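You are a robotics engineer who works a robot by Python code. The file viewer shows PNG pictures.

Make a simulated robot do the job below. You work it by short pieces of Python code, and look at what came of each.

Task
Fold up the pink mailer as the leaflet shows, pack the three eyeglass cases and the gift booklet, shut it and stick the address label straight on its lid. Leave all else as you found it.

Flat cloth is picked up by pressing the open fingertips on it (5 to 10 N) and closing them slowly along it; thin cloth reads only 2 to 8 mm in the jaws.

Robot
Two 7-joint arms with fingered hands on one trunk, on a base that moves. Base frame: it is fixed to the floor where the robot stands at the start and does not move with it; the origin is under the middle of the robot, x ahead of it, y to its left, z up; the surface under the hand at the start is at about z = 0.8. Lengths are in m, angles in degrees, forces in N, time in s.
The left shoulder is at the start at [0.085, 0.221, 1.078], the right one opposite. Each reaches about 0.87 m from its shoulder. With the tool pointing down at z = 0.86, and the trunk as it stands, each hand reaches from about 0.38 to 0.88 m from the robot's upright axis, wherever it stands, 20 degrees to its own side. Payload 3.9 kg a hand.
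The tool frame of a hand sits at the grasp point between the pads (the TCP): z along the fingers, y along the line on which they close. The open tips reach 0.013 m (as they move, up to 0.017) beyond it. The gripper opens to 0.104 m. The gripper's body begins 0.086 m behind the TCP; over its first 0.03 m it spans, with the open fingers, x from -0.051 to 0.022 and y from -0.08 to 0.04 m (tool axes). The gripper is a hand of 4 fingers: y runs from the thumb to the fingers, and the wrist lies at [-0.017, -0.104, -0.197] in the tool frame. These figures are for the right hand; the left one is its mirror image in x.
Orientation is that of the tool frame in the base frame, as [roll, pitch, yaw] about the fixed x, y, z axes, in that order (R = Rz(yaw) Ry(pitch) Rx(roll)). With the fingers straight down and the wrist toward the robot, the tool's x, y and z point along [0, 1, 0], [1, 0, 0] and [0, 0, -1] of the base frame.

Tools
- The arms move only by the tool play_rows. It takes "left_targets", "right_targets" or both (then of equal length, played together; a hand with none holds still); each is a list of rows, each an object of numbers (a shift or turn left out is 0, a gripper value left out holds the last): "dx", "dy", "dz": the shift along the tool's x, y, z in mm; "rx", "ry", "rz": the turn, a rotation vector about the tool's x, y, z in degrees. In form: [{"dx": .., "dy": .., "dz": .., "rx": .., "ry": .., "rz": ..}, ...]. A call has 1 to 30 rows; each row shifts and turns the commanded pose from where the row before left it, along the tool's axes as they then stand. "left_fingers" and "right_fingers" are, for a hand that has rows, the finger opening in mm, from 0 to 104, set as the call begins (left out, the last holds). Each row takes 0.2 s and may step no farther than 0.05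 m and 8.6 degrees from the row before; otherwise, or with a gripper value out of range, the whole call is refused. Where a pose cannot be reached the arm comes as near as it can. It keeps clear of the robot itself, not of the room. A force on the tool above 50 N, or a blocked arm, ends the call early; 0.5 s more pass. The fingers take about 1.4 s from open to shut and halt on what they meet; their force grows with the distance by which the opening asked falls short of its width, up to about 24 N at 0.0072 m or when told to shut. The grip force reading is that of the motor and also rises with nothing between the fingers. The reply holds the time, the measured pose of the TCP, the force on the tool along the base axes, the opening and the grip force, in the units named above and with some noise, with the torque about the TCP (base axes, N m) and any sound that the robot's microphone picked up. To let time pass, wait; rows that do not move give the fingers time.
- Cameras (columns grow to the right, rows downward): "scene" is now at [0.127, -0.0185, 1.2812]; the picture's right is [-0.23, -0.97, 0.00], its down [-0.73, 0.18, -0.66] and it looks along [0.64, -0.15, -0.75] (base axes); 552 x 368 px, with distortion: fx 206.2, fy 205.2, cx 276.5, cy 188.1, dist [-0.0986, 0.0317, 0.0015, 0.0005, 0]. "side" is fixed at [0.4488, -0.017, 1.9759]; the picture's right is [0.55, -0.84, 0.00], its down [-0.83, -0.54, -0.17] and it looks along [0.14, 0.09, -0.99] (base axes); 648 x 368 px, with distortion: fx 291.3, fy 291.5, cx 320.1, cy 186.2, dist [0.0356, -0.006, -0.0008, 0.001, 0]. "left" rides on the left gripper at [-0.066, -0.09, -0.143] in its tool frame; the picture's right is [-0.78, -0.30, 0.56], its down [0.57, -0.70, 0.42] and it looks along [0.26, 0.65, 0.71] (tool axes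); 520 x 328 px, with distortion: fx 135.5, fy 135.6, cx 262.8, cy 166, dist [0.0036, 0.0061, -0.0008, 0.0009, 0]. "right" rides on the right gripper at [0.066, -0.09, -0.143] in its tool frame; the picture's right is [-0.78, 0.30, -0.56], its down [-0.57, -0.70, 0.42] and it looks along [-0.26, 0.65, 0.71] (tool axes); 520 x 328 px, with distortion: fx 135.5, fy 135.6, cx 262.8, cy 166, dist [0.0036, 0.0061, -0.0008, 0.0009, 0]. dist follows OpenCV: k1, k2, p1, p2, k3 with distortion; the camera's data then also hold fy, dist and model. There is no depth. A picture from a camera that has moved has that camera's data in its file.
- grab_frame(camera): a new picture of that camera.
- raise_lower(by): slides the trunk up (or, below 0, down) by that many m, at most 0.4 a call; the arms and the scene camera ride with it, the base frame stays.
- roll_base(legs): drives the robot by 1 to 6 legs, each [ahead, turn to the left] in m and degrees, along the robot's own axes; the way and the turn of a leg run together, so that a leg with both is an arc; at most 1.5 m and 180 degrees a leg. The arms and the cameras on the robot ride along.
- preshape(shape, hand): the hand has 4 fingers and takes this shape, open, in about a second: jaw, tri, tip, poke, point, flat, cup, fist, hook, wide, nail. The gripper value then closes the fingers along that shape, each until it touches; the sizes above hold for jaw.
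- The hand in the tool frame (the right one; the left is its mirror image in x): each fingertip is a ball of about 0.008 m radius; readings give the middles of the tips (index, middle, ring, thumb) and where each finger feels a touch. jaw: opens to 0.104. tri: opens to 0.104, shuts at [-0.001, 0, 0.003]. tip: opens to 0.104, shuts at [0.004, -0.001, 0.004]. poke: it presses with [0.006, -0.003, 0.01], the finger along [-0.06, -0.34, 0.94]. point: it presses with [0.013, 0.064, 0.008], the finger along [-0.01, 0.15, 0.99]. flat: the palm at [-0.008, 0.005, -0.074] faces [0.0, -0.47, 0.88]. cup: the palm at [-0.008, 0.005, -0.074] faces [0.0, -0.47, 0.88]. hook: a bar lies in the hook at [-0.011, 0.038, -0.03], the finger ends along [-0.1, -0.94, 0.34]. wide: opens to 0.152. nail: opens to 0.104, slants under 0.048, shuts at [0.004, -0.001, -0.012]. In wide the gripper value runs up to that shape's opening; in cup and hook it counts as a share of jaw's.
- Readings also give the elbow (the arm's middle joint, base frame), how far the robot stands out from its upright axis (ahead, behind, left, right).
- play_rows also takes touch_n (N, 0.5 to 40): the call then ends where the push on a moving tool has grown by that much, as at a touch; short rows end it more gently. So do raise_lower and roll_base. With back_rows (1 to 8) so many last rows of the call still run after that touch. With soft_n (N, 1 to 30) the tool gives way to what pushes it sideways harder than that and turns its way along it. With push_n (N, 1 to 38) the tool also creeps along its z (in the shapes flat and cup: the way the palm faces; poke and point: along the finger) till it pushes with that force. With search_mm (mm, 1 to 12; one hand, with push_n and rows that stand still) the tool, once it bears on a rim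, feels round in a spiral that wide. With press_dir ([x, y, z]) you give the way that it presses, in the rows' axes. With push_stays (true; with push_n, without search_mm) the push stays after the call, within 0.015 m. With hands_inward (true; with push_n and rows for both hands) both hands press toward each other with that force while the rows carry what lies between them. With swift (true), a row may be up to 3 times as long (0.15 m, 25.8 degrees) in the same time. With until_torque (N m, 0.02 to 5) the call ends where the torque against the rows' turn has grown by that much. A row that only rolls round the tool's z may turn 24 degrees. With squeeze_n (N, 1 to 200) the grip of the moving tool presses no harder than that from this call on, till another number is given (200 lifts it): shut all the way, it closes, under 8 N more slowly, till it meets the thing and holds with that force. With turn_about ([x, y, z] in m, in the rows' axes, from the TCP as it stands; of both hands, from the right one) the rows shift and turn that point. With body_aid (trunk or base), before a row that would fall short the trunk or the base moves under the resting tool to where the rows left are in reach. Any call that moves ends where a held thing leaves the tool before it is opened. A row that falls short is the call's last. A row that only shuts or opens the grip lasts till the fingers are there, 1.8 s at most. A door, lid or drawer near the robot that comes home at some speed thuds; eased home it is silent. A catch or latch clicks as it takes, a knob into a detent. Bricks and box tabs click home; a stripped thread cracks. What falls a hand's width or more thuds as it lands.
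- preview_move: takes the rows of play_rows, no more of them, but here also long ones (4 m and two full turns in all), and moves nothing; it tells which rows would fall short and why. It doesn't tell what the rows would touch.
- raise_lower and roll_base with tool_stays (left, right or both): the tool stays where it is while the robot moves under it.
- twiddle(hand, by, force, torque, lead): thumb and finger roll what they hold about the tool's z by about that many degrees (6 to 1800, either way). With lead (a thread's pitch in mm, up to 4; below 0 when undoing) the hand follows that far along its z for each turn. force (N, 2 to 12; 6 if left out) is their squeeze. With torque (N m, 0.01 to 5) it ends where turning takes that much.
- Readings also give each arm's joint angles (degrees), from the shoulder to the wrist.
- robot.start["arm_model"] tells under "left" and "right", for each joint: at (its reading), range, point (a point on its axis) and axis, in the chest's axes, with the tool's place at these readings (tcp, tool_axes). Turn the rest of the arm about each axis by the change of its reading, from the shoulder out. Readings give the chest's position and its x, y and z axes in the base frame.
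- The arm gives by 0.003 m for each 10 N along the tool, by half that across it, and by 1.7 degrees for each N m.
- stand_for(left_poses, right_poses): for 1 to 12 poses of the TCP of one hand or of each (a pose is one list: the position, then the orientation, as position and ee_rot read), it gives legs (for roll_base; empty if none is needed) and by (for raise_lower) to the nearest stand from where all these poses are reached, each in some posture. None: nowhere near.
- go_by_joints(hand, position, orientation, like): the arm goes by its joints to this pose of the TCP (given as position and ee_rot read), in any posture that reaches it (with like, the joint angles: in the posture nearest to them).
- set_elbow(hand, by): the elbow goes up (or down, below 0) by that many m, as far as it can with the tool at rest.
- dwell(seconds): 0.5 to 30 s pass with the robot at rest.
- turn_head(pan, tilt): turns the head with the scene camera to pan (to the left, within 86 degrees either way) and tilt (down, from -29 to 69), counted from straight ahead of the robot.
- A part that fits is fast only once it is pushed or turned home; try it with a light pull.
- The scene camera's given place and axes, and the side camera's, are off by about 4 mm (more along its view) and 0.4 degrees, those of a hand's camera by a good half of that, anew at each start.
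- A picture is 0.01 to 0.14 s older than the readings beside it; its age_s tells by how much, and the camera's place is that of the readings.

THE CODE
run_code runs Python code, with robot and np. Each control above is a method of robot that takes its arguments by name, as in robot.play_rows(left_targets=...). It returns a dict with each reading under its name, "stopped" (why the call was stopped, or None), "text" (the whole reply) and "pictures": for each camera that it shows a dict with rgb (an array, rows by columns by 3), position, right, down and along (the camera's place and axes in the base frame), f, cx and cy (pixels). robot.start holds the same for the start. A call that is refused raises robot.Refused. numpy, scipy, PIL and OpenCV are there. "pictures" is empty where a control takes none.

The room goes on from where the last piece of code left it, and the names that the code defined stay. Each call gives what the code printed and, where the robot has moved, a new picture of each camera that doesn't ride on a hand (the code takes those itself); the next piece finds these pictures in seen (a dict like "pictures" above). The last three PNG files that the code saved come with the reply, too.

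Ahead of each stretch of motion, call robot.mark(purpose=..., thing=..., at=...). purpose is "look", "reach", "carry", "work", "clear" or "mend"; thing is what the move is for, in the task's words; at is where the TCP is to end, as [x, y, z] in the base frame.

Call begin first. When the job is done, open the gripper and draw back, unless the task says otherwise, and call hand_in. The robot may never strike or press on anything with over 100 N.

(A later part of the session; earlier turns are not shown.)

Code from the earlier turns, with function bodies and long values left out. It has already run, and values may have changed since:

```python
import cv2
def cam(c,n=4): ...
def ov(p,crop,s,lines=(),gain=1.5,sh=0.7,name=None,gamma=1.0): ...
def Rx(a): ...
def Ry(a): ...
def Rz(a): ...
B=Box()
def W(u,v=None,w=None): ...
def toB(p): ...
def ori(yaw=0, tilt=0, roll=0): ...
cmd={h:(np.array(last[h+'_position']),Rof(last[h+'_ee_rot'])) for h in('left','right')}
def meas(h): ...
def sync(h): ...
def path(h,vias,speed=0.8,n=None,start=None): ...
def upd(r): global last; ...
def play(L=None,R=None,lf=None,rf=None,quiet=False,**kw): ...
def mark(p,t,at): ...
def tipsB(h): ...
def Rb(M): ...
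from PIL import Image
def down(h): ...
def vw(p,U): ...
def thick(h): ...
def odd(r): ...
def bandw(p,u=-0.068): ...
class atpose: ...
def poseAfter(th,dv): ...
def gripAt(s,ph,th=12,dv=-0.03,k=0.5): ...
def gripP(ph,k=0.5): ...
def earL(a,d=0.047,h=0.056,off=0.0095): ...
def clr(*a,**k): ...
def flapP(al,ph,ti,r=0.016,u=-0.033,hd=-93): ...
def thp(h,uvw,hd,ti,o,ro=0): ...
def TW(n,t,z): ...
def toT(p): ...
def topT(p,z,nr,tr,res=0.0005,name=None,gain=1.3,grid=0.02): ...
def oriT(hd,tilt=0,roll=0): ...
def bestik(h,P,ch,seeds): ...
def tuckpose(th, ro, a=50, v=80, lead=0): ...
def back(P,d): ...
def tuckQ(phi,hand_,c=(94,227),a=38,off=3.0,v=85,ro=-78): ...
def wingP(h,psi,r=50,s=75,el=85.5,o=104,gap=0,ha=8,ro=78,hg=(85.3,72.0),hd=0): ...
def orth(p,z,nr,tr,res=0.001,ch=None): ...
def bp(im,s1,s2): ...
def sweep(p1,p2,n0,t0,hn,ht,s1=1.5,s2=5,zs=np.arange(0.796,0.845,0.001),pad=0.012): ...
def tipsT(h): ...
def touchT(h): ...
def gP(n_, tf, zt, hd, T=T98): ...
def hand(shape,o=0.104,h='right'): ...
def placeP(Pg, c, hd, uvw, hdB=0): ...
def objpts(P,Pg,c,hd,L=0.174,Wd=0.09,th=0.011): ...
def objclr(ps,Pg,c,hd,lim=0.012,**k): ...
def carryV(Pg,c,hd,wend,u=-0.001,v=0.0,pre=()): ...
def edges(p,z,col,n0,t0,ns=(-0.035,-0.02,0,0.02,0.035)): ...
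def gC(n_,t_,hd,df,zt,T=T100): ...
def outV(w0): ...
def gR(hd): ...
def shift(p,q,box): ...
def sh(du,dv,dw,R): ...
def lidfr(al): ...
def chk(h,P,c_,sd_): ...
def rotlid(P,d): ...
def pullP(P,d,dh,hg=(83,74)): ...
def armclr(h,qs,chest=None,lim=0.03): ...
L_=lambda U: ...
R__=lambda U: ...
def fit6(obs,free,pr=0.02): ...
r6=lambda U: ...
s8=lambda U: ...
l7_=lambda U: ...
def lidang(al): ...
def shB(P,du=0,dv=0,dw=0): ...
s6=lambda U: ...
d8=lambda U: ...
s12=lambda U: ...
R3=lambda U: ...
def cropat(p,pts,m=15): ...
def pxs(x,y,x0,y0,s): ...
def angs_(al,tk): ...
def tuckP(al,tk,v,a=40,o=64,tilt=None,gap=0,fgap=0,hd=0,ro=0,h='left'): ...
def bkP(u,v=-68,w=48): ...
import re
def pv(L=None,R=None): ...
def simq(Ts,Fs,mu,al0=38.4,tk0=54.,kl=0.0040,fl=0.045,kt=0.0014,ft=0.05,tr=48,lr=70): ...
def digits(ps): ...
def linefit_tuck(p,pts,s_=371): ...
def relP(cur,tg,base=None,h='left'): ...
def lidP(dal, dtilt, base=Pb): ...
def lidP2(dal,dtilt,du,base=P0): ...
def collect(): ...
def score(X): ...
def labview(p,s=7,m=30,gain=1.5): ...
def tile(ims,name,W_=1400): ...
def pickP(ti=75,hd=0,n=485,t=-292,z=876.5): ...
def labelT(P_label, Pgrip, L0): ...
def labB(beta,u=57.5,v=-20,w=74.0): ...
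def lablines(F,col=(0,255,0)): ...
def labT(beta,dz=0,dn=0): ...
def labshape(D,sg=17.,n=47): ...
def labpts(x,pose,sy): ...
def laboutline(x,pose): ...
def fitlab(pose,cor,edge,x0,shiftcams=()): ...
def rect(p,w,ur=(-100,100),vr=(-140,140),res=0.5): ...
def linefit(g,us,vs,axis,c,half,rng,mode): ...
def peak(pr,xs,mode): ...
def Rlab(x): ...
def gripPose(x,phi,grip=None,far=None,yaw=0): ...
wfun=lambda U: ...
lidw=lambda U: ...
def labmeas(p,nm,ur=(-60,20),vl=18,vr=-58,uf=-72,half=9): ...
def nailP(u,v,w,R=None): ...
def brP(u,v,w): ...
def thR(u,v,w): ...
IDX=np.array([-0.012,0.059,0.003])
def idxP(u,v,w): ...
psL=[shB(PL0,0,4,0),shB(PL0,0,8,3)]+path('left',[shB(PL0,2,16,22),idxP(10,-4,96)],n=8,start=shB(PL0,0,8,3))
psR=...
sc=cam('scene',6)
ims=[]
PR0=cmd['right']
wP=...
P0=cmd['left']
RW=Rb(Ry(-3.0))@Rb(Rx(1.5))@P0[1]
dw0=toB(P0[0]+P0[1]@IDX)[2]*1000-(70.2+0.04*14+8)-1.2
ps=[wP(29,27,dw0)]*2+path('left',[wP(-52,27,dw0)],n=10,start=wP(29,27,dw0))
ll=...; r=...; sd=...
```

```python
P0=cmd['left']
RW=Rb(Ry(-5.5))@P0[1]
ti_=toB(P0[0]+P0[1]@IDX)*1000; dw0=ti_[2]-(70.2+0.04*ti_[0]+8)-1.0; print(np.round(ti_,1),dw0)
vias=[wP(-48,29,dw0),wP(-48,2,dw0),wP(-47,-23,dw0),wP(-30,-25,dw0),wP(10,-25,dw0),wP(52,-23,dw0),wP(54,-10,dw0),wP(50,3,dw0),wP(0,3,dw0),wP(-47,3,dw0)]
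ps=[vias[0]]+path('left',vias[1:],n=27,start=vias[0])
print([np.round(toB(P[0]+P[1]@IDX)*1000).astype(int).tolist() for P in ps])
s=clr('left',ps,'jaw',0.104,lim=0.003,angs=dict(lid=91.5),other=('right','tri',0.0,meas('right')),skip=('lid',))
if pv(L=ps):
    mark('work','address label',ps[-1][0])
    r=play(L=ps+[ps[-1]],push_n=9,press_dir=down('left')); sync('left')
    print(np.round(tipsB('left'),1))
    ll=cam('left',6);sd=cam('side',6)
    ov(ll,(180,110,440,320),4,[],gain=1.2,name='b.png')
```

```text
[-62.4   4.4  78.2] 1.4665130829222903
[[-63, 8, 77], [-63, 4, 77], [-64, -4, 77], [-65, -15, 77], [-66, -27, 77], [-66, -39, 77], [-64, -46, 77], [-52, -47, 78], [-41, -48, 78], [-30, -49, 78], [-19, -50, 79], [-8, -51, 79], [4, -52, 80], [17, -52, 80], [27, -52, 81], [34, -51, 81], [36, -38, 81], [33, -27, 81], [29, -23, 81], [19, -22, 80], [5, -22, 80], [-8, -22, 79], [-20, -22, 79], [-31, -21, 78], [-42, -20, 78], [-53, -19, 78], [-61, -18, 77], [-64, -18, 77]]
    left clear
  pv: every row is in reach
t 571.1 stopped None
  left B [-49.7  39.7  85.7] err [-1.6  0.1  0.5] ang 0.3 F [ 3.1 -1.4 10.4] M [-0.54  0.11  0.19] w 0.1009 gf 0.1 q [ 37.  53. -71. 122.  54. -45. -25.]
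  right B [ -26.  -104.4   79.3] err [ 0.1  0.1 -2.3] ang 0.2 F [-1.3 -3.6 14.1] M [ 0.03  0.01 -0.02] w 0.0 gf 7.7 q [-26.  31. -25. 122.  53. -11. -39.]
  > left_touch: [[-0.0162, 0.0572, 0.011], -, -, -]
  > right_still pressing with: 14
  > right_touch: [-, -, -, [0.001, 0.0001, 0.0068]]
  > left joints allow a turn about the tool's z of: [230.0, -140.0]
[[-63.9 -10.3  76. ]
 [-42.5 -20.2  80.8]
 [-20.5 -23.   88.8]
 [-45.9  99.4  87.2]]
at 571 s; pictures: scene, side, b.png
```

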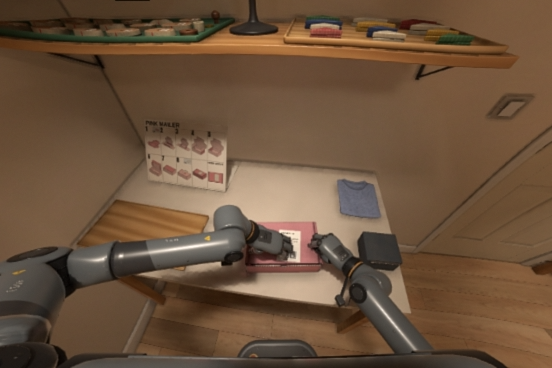

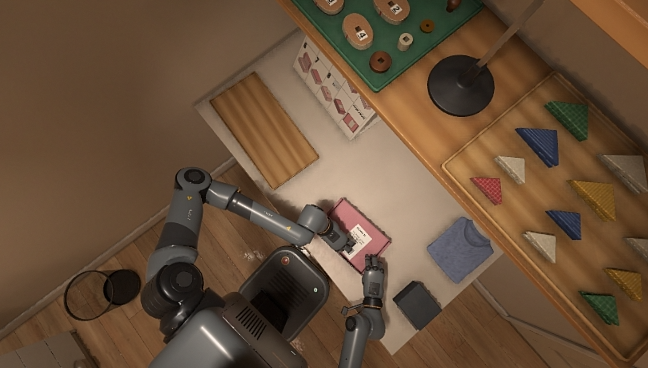

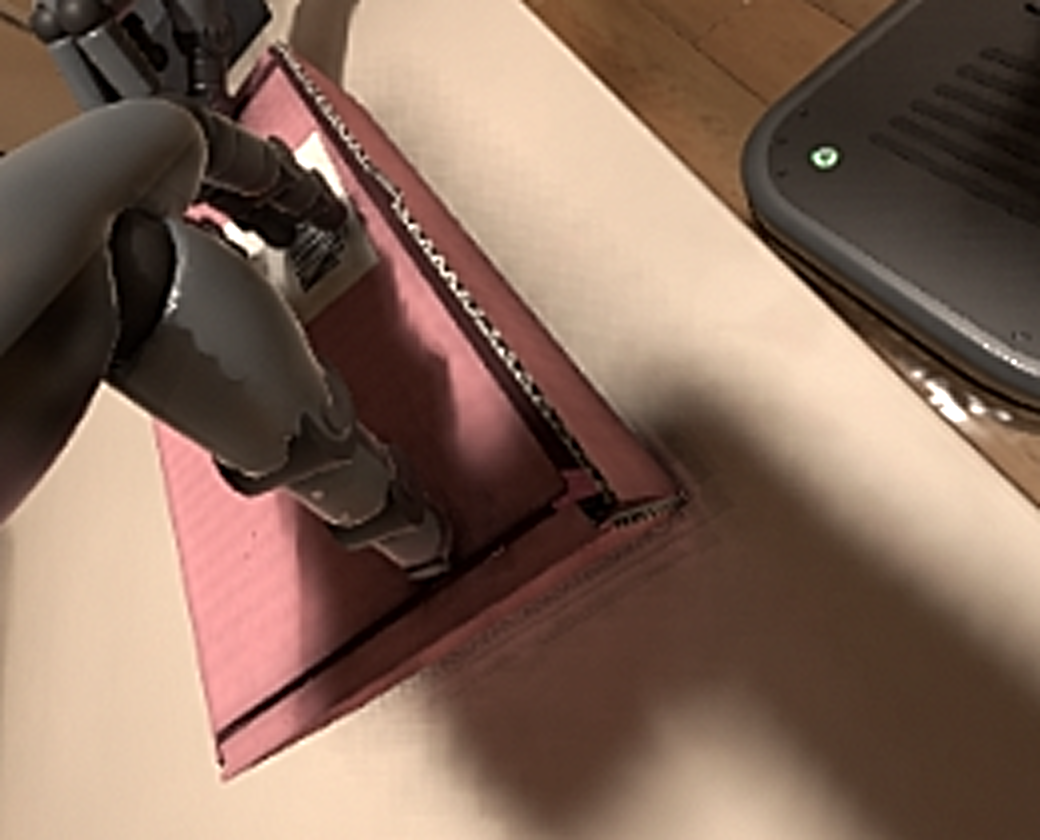

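```python
sync('left'); sync('right')
PL0=cmd['left'];PR0=cmd['right']
PLe=(W(np.array([-30,175,200])/1000),ori(-75,8,0)); PRe=(W(np.array([-70,-215,200])/1000),ori(25,45,0))
psL=path('left',[shB(PL0,0,3,32),PLe],n=11); psR=path('right',[shB(PR0,0,-3,38),PRe],n=11)
s1=clr('left',psL[3:],'jaw',0.104,lim=0.02,angs=dict(lid=91.5)); s2=clr('right',psR[4:],'tri',0.07,lim=0.02,angs=dict(lid=91.5)); s3=clr('right',psR[-4:],'tri',0.104,lim=0.02)
print([int(toB(P[0])[2]*1000) for P in psR])
if pv(L=psL,R=psR) and not re.search(r', -\d',s1+s2+s3):
    mark('clear','the shut mailer',PRe[0])
    r=play(L=psL[:4],R=psR[:4],quiet=True); print(r['stopped'])
    r=play(L=psL[4:],R=psR[4:],rf=90,squeeze_n=200)
    rr=cam('right',6);ll=cam('left',6);sc=cam('scene',8);sd=cam('side',10)
    ov(ll,(180,110,440,320),4,[],gain=1.2,name='a.png')
    ov(rr,(0,100,300,328),3.5,[],gain=1.3,name='b.png')
    ov(sc,(230,205,335,285),10,[],gain=1.2,name='c.png')
```

```text
left clear
    right clear
    right clear
[86, 102, 120, 135, 149, 162, 174, 185, 193, 198, 200]
  pv: every row is in reach
None
t 574.3 stopped None
  left B [-28.9 174.3 195.1] err [ 1.1 -0.7 -4.9] ang 1.3 F [ 0.2 -0.3  0.4] M [0.03 0.01 0.02] w 0.1029 gf 0.1 q [ 30.  84. -48. 131.  99. -38. -35.]
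  right B [ -68.6 -214.3  193.6] err [ 1.4  0.7 -6.4] ang 0.6 F [ 0.1 -0.1 -0.1] M [0.04 0.01 0.  ] w 0.0897 gf 0.0 q [-49.  47.  -6. 142.  58.   1. -28.]
  > left joints allow a turn about the tool's z of: [180.0, -160.0]
  > right joints allow a turn about the tool's z of: [40.0, -230.0]
at 574 s; pictures: scene, side, a.png, b.png, c.png
```

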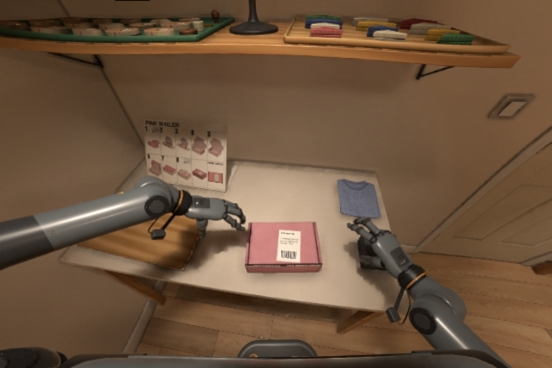

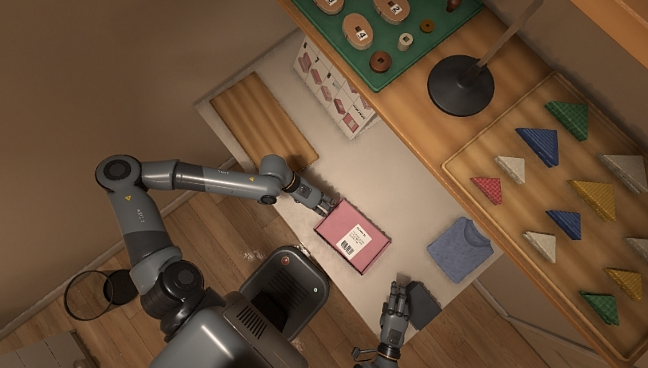

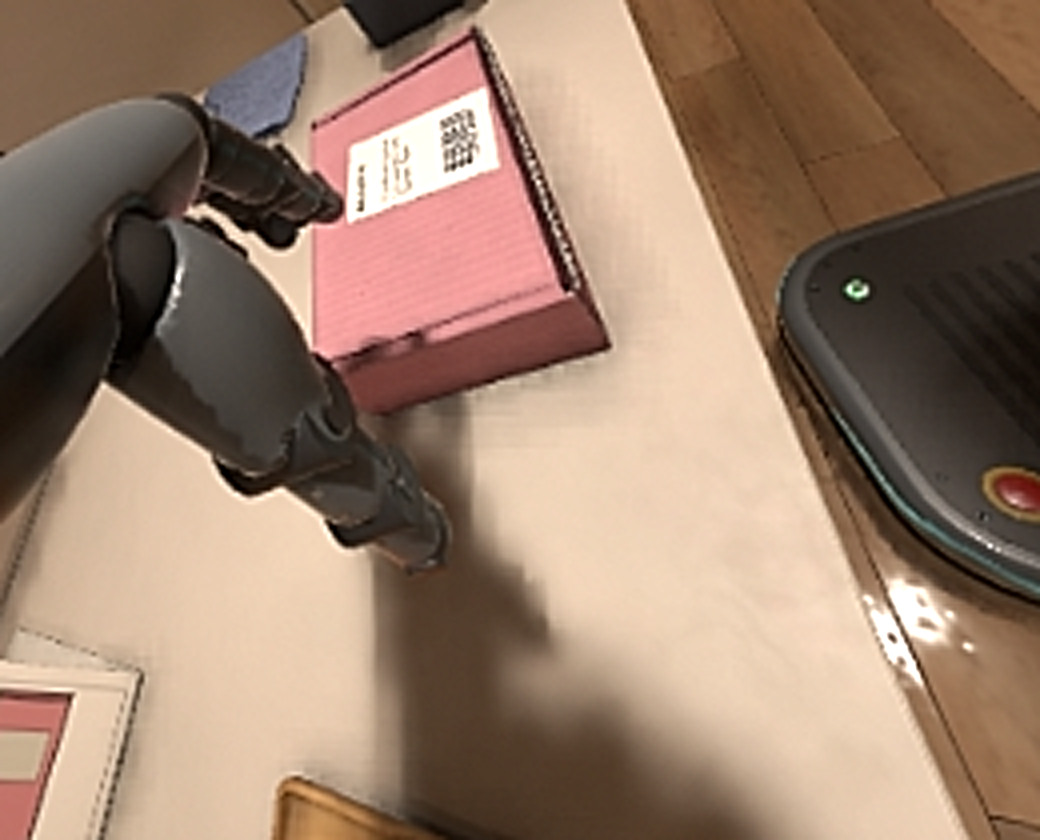

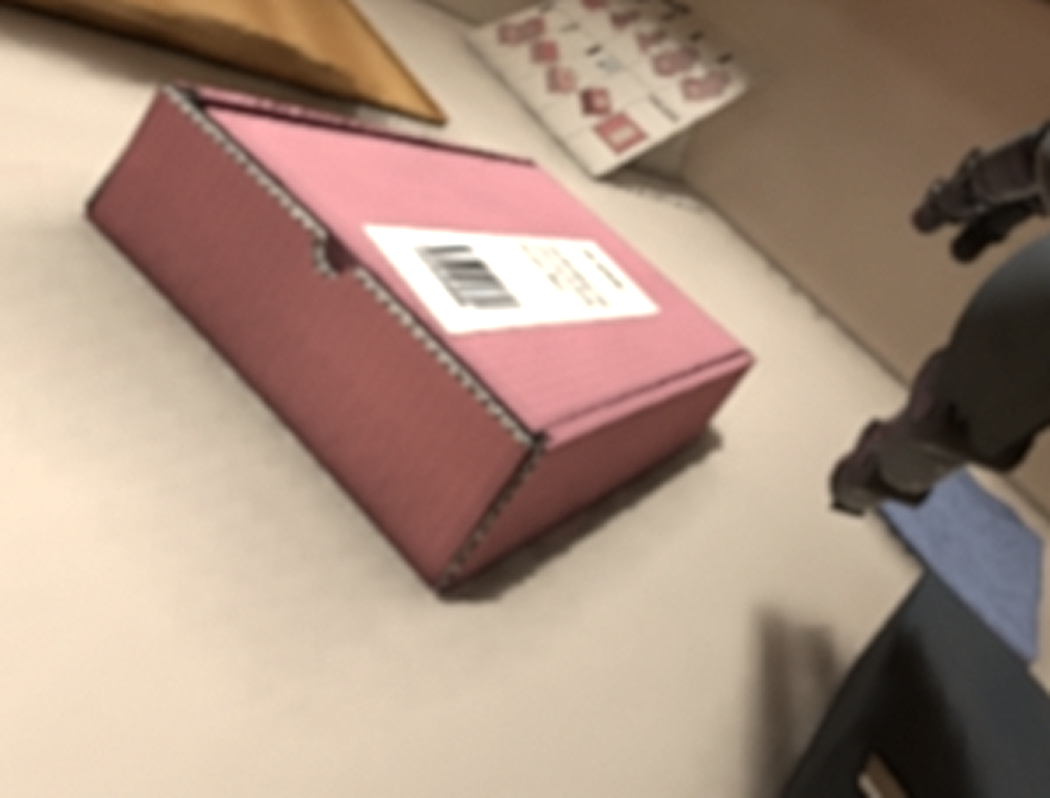

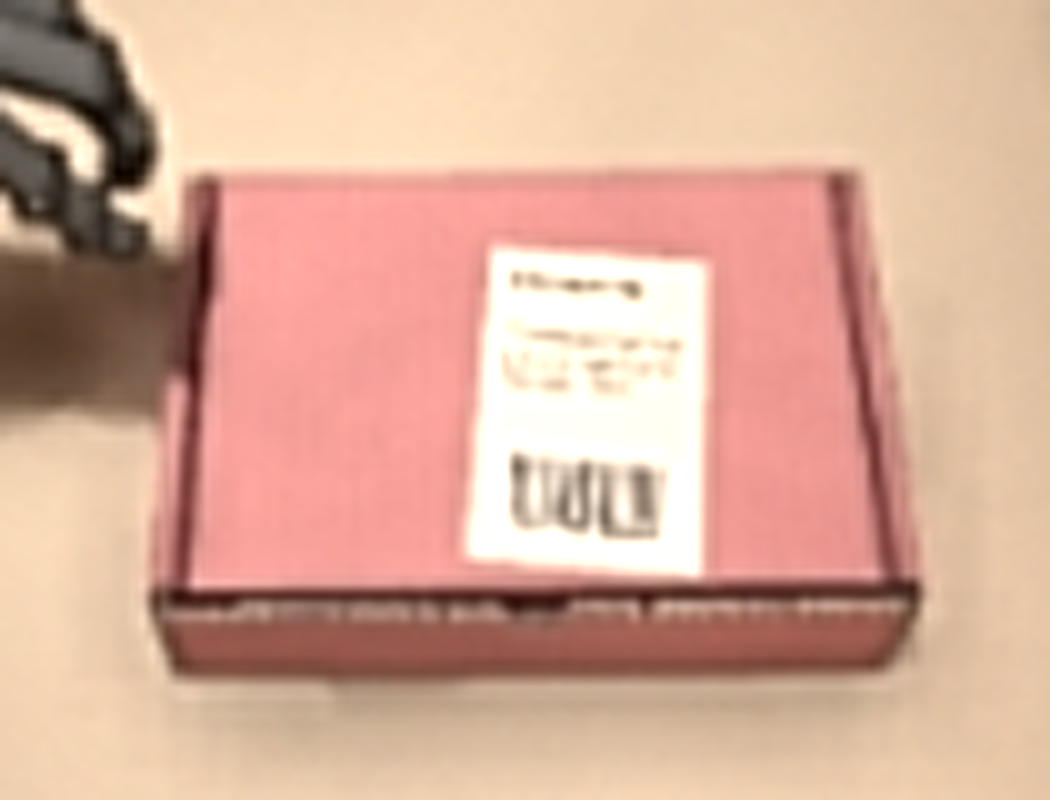

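```python
rr0=rr
r=upd(robot.dwell(seconds=6))
rr=cam('right',6);ll=cam('left',6);sc=cam('scene',8);sd=cam('side',12)
d=np.abs(rr['rgb'].astype(float)-rr0['rgb'].astype(float)).mean(2)[115:275,20:220]; print('change over the wait: mean',d.mean().round(2),'max',d.max())
for nm,p in (('side',sd),('scene',sc),('left',ll)):
    im,us,vs=rect(p,lidw); g=im[...,1]; i2=rect(p,72.5)[0]; im2=i2.sum(2)
    print(nm,'label L',linefit(g,us,vs,'v',13,11,(-62,30),'down'),'R',linefit(g,us,vs,'v',-63,11,(-62,30),'up'),'| Rgap',linefit(im2,us,vs,'v',-117,7,(-68,65),'dark'),'front',linefit(im2,us,vs,'u',-83,6,(-100,100),'dark'),'back',linefit(i2[...,0],us,vs,'u',75,7,(-100,80),'down'))
s0=robot.start['pictures']['side']['rgb']
a=cv2.resize(np.array(s0)[20:365,185:520],None,fx=2,fy=2,interpolation=cv2.INTER_CUBIC); b=cv2.resize(sd['rgb'][20:365,185:520],None,fx=2,fy=2,interpolation=cv2.INTER_CUBIC)
Image.fromarray(np.hstack([a,b])).save('a.png')
Image.fromarray(cv2.resize(np.clip(rect(sd,lidw)[0]*1.1,0,255).astype(np.uint8),None,fx=1.6,fy=1.6)).save('b.png')
ov(rr,(10,105,240,285),4.5,[],gain=1.2,name='c.png')
```

```text
change over the wait: mean 5.42 max 55.666666666666664
side label L (-4.78, 13.3, 0.13) R (-4.9, -63.2, 0.14) | Rgap (0.33, -117.8, 0.1) front (0.47, -83.7, 0.41) back (0.42, 75.8, 0.19)
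scene label L (-4.79, 14.4, 0.33) R (-5.16, -62.4, 0.32) | Rgap (0.59, -118.1, 0.29) front (0.6, -80.7, 0.65) back (1.18, 73.4, 0.56)
left label L (-4.36, 12.5, 0.42) R (-4.38, -64.7, 0.27) | Rgap (-0.95, -118.0, 0.2) front (0.48, -82.5, 0.29) back (-0.2, 73.7, 2.68)
at 580 s; pictures: scene, side, a.png, b.png, c.png
```

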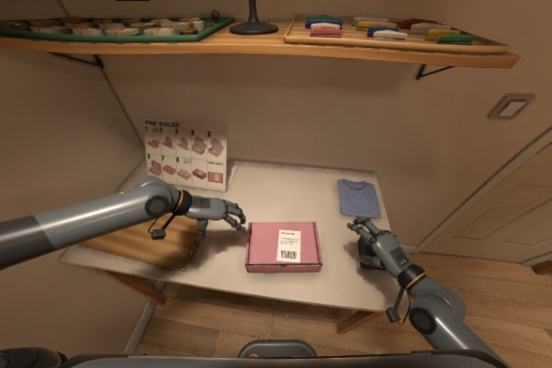

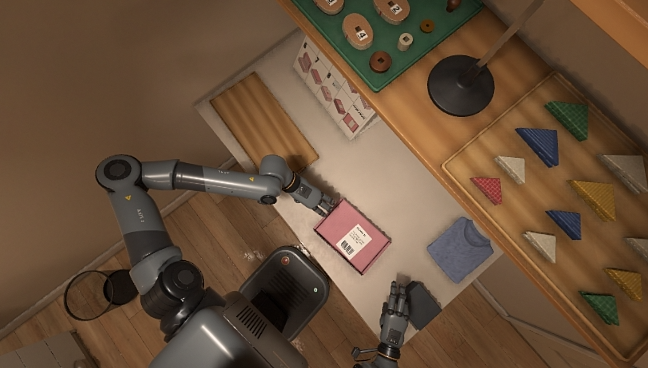

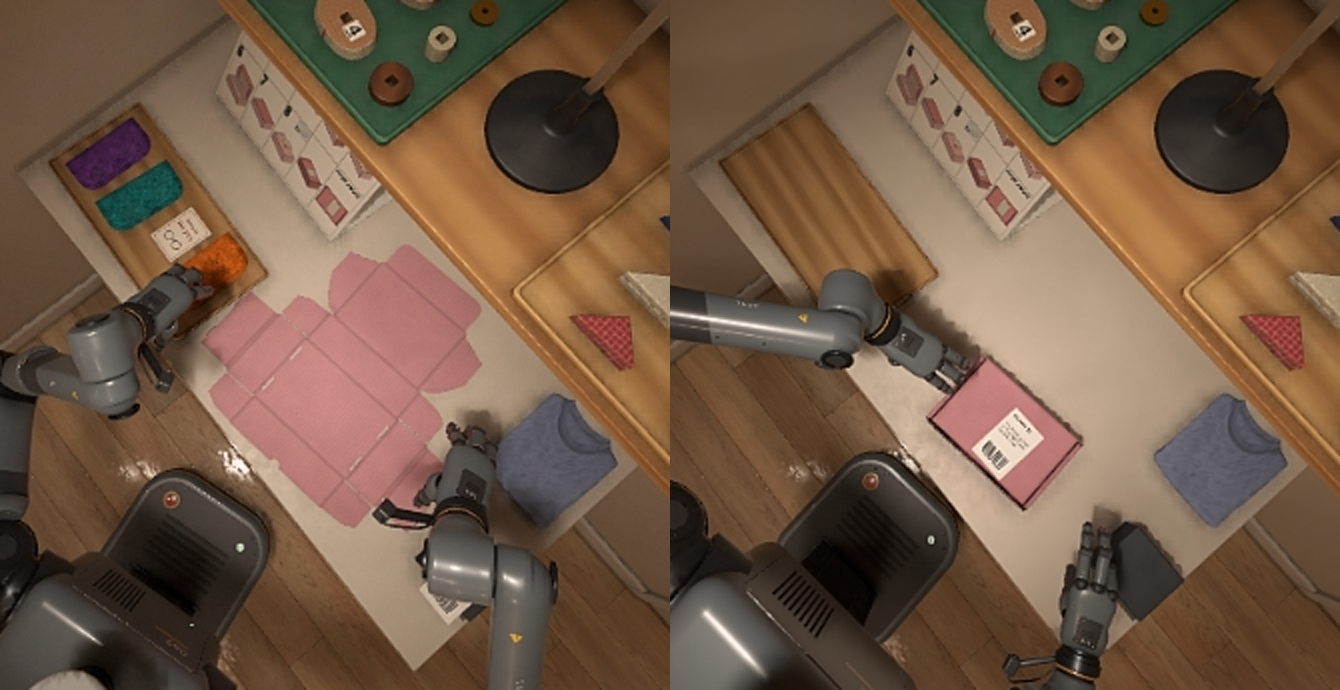

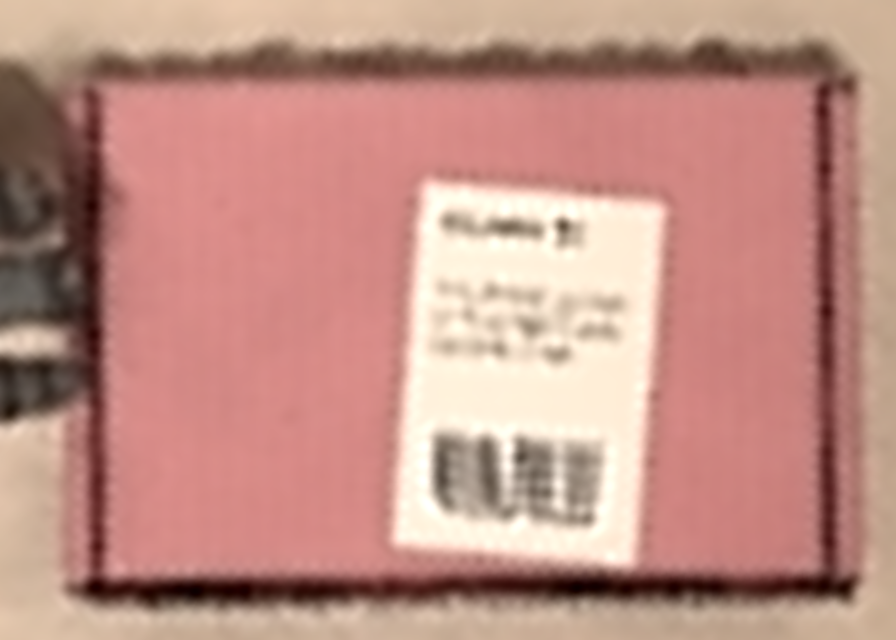

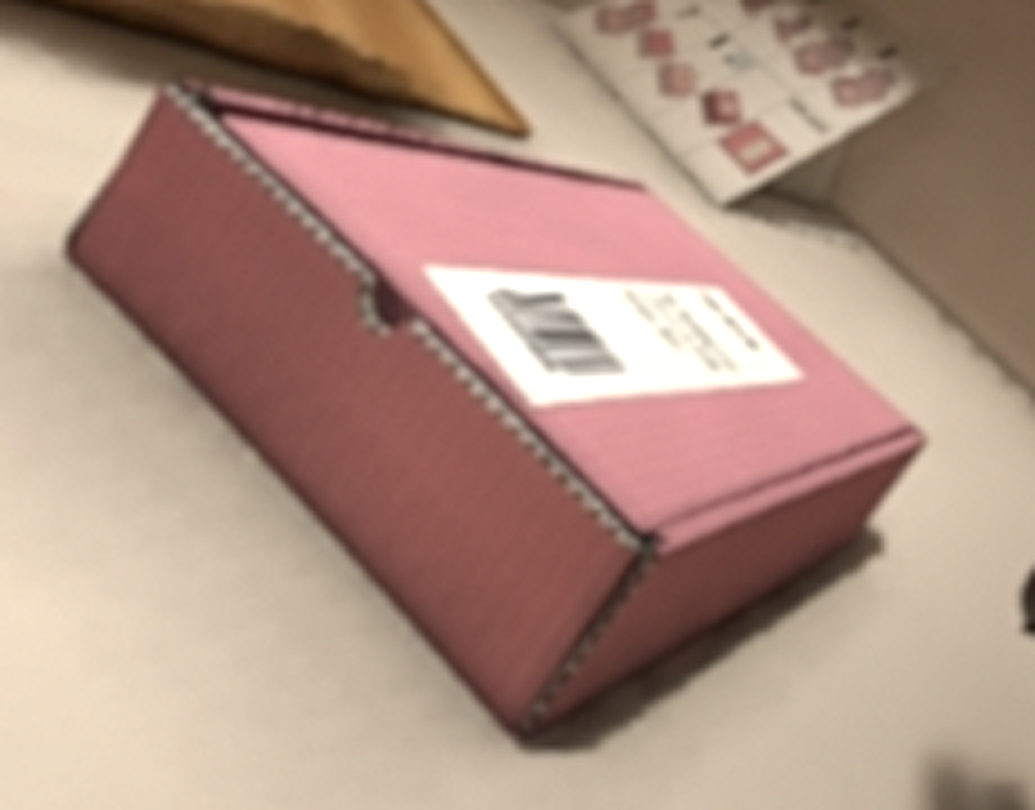

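Request:
hand_in()

```text
Handed in.
```

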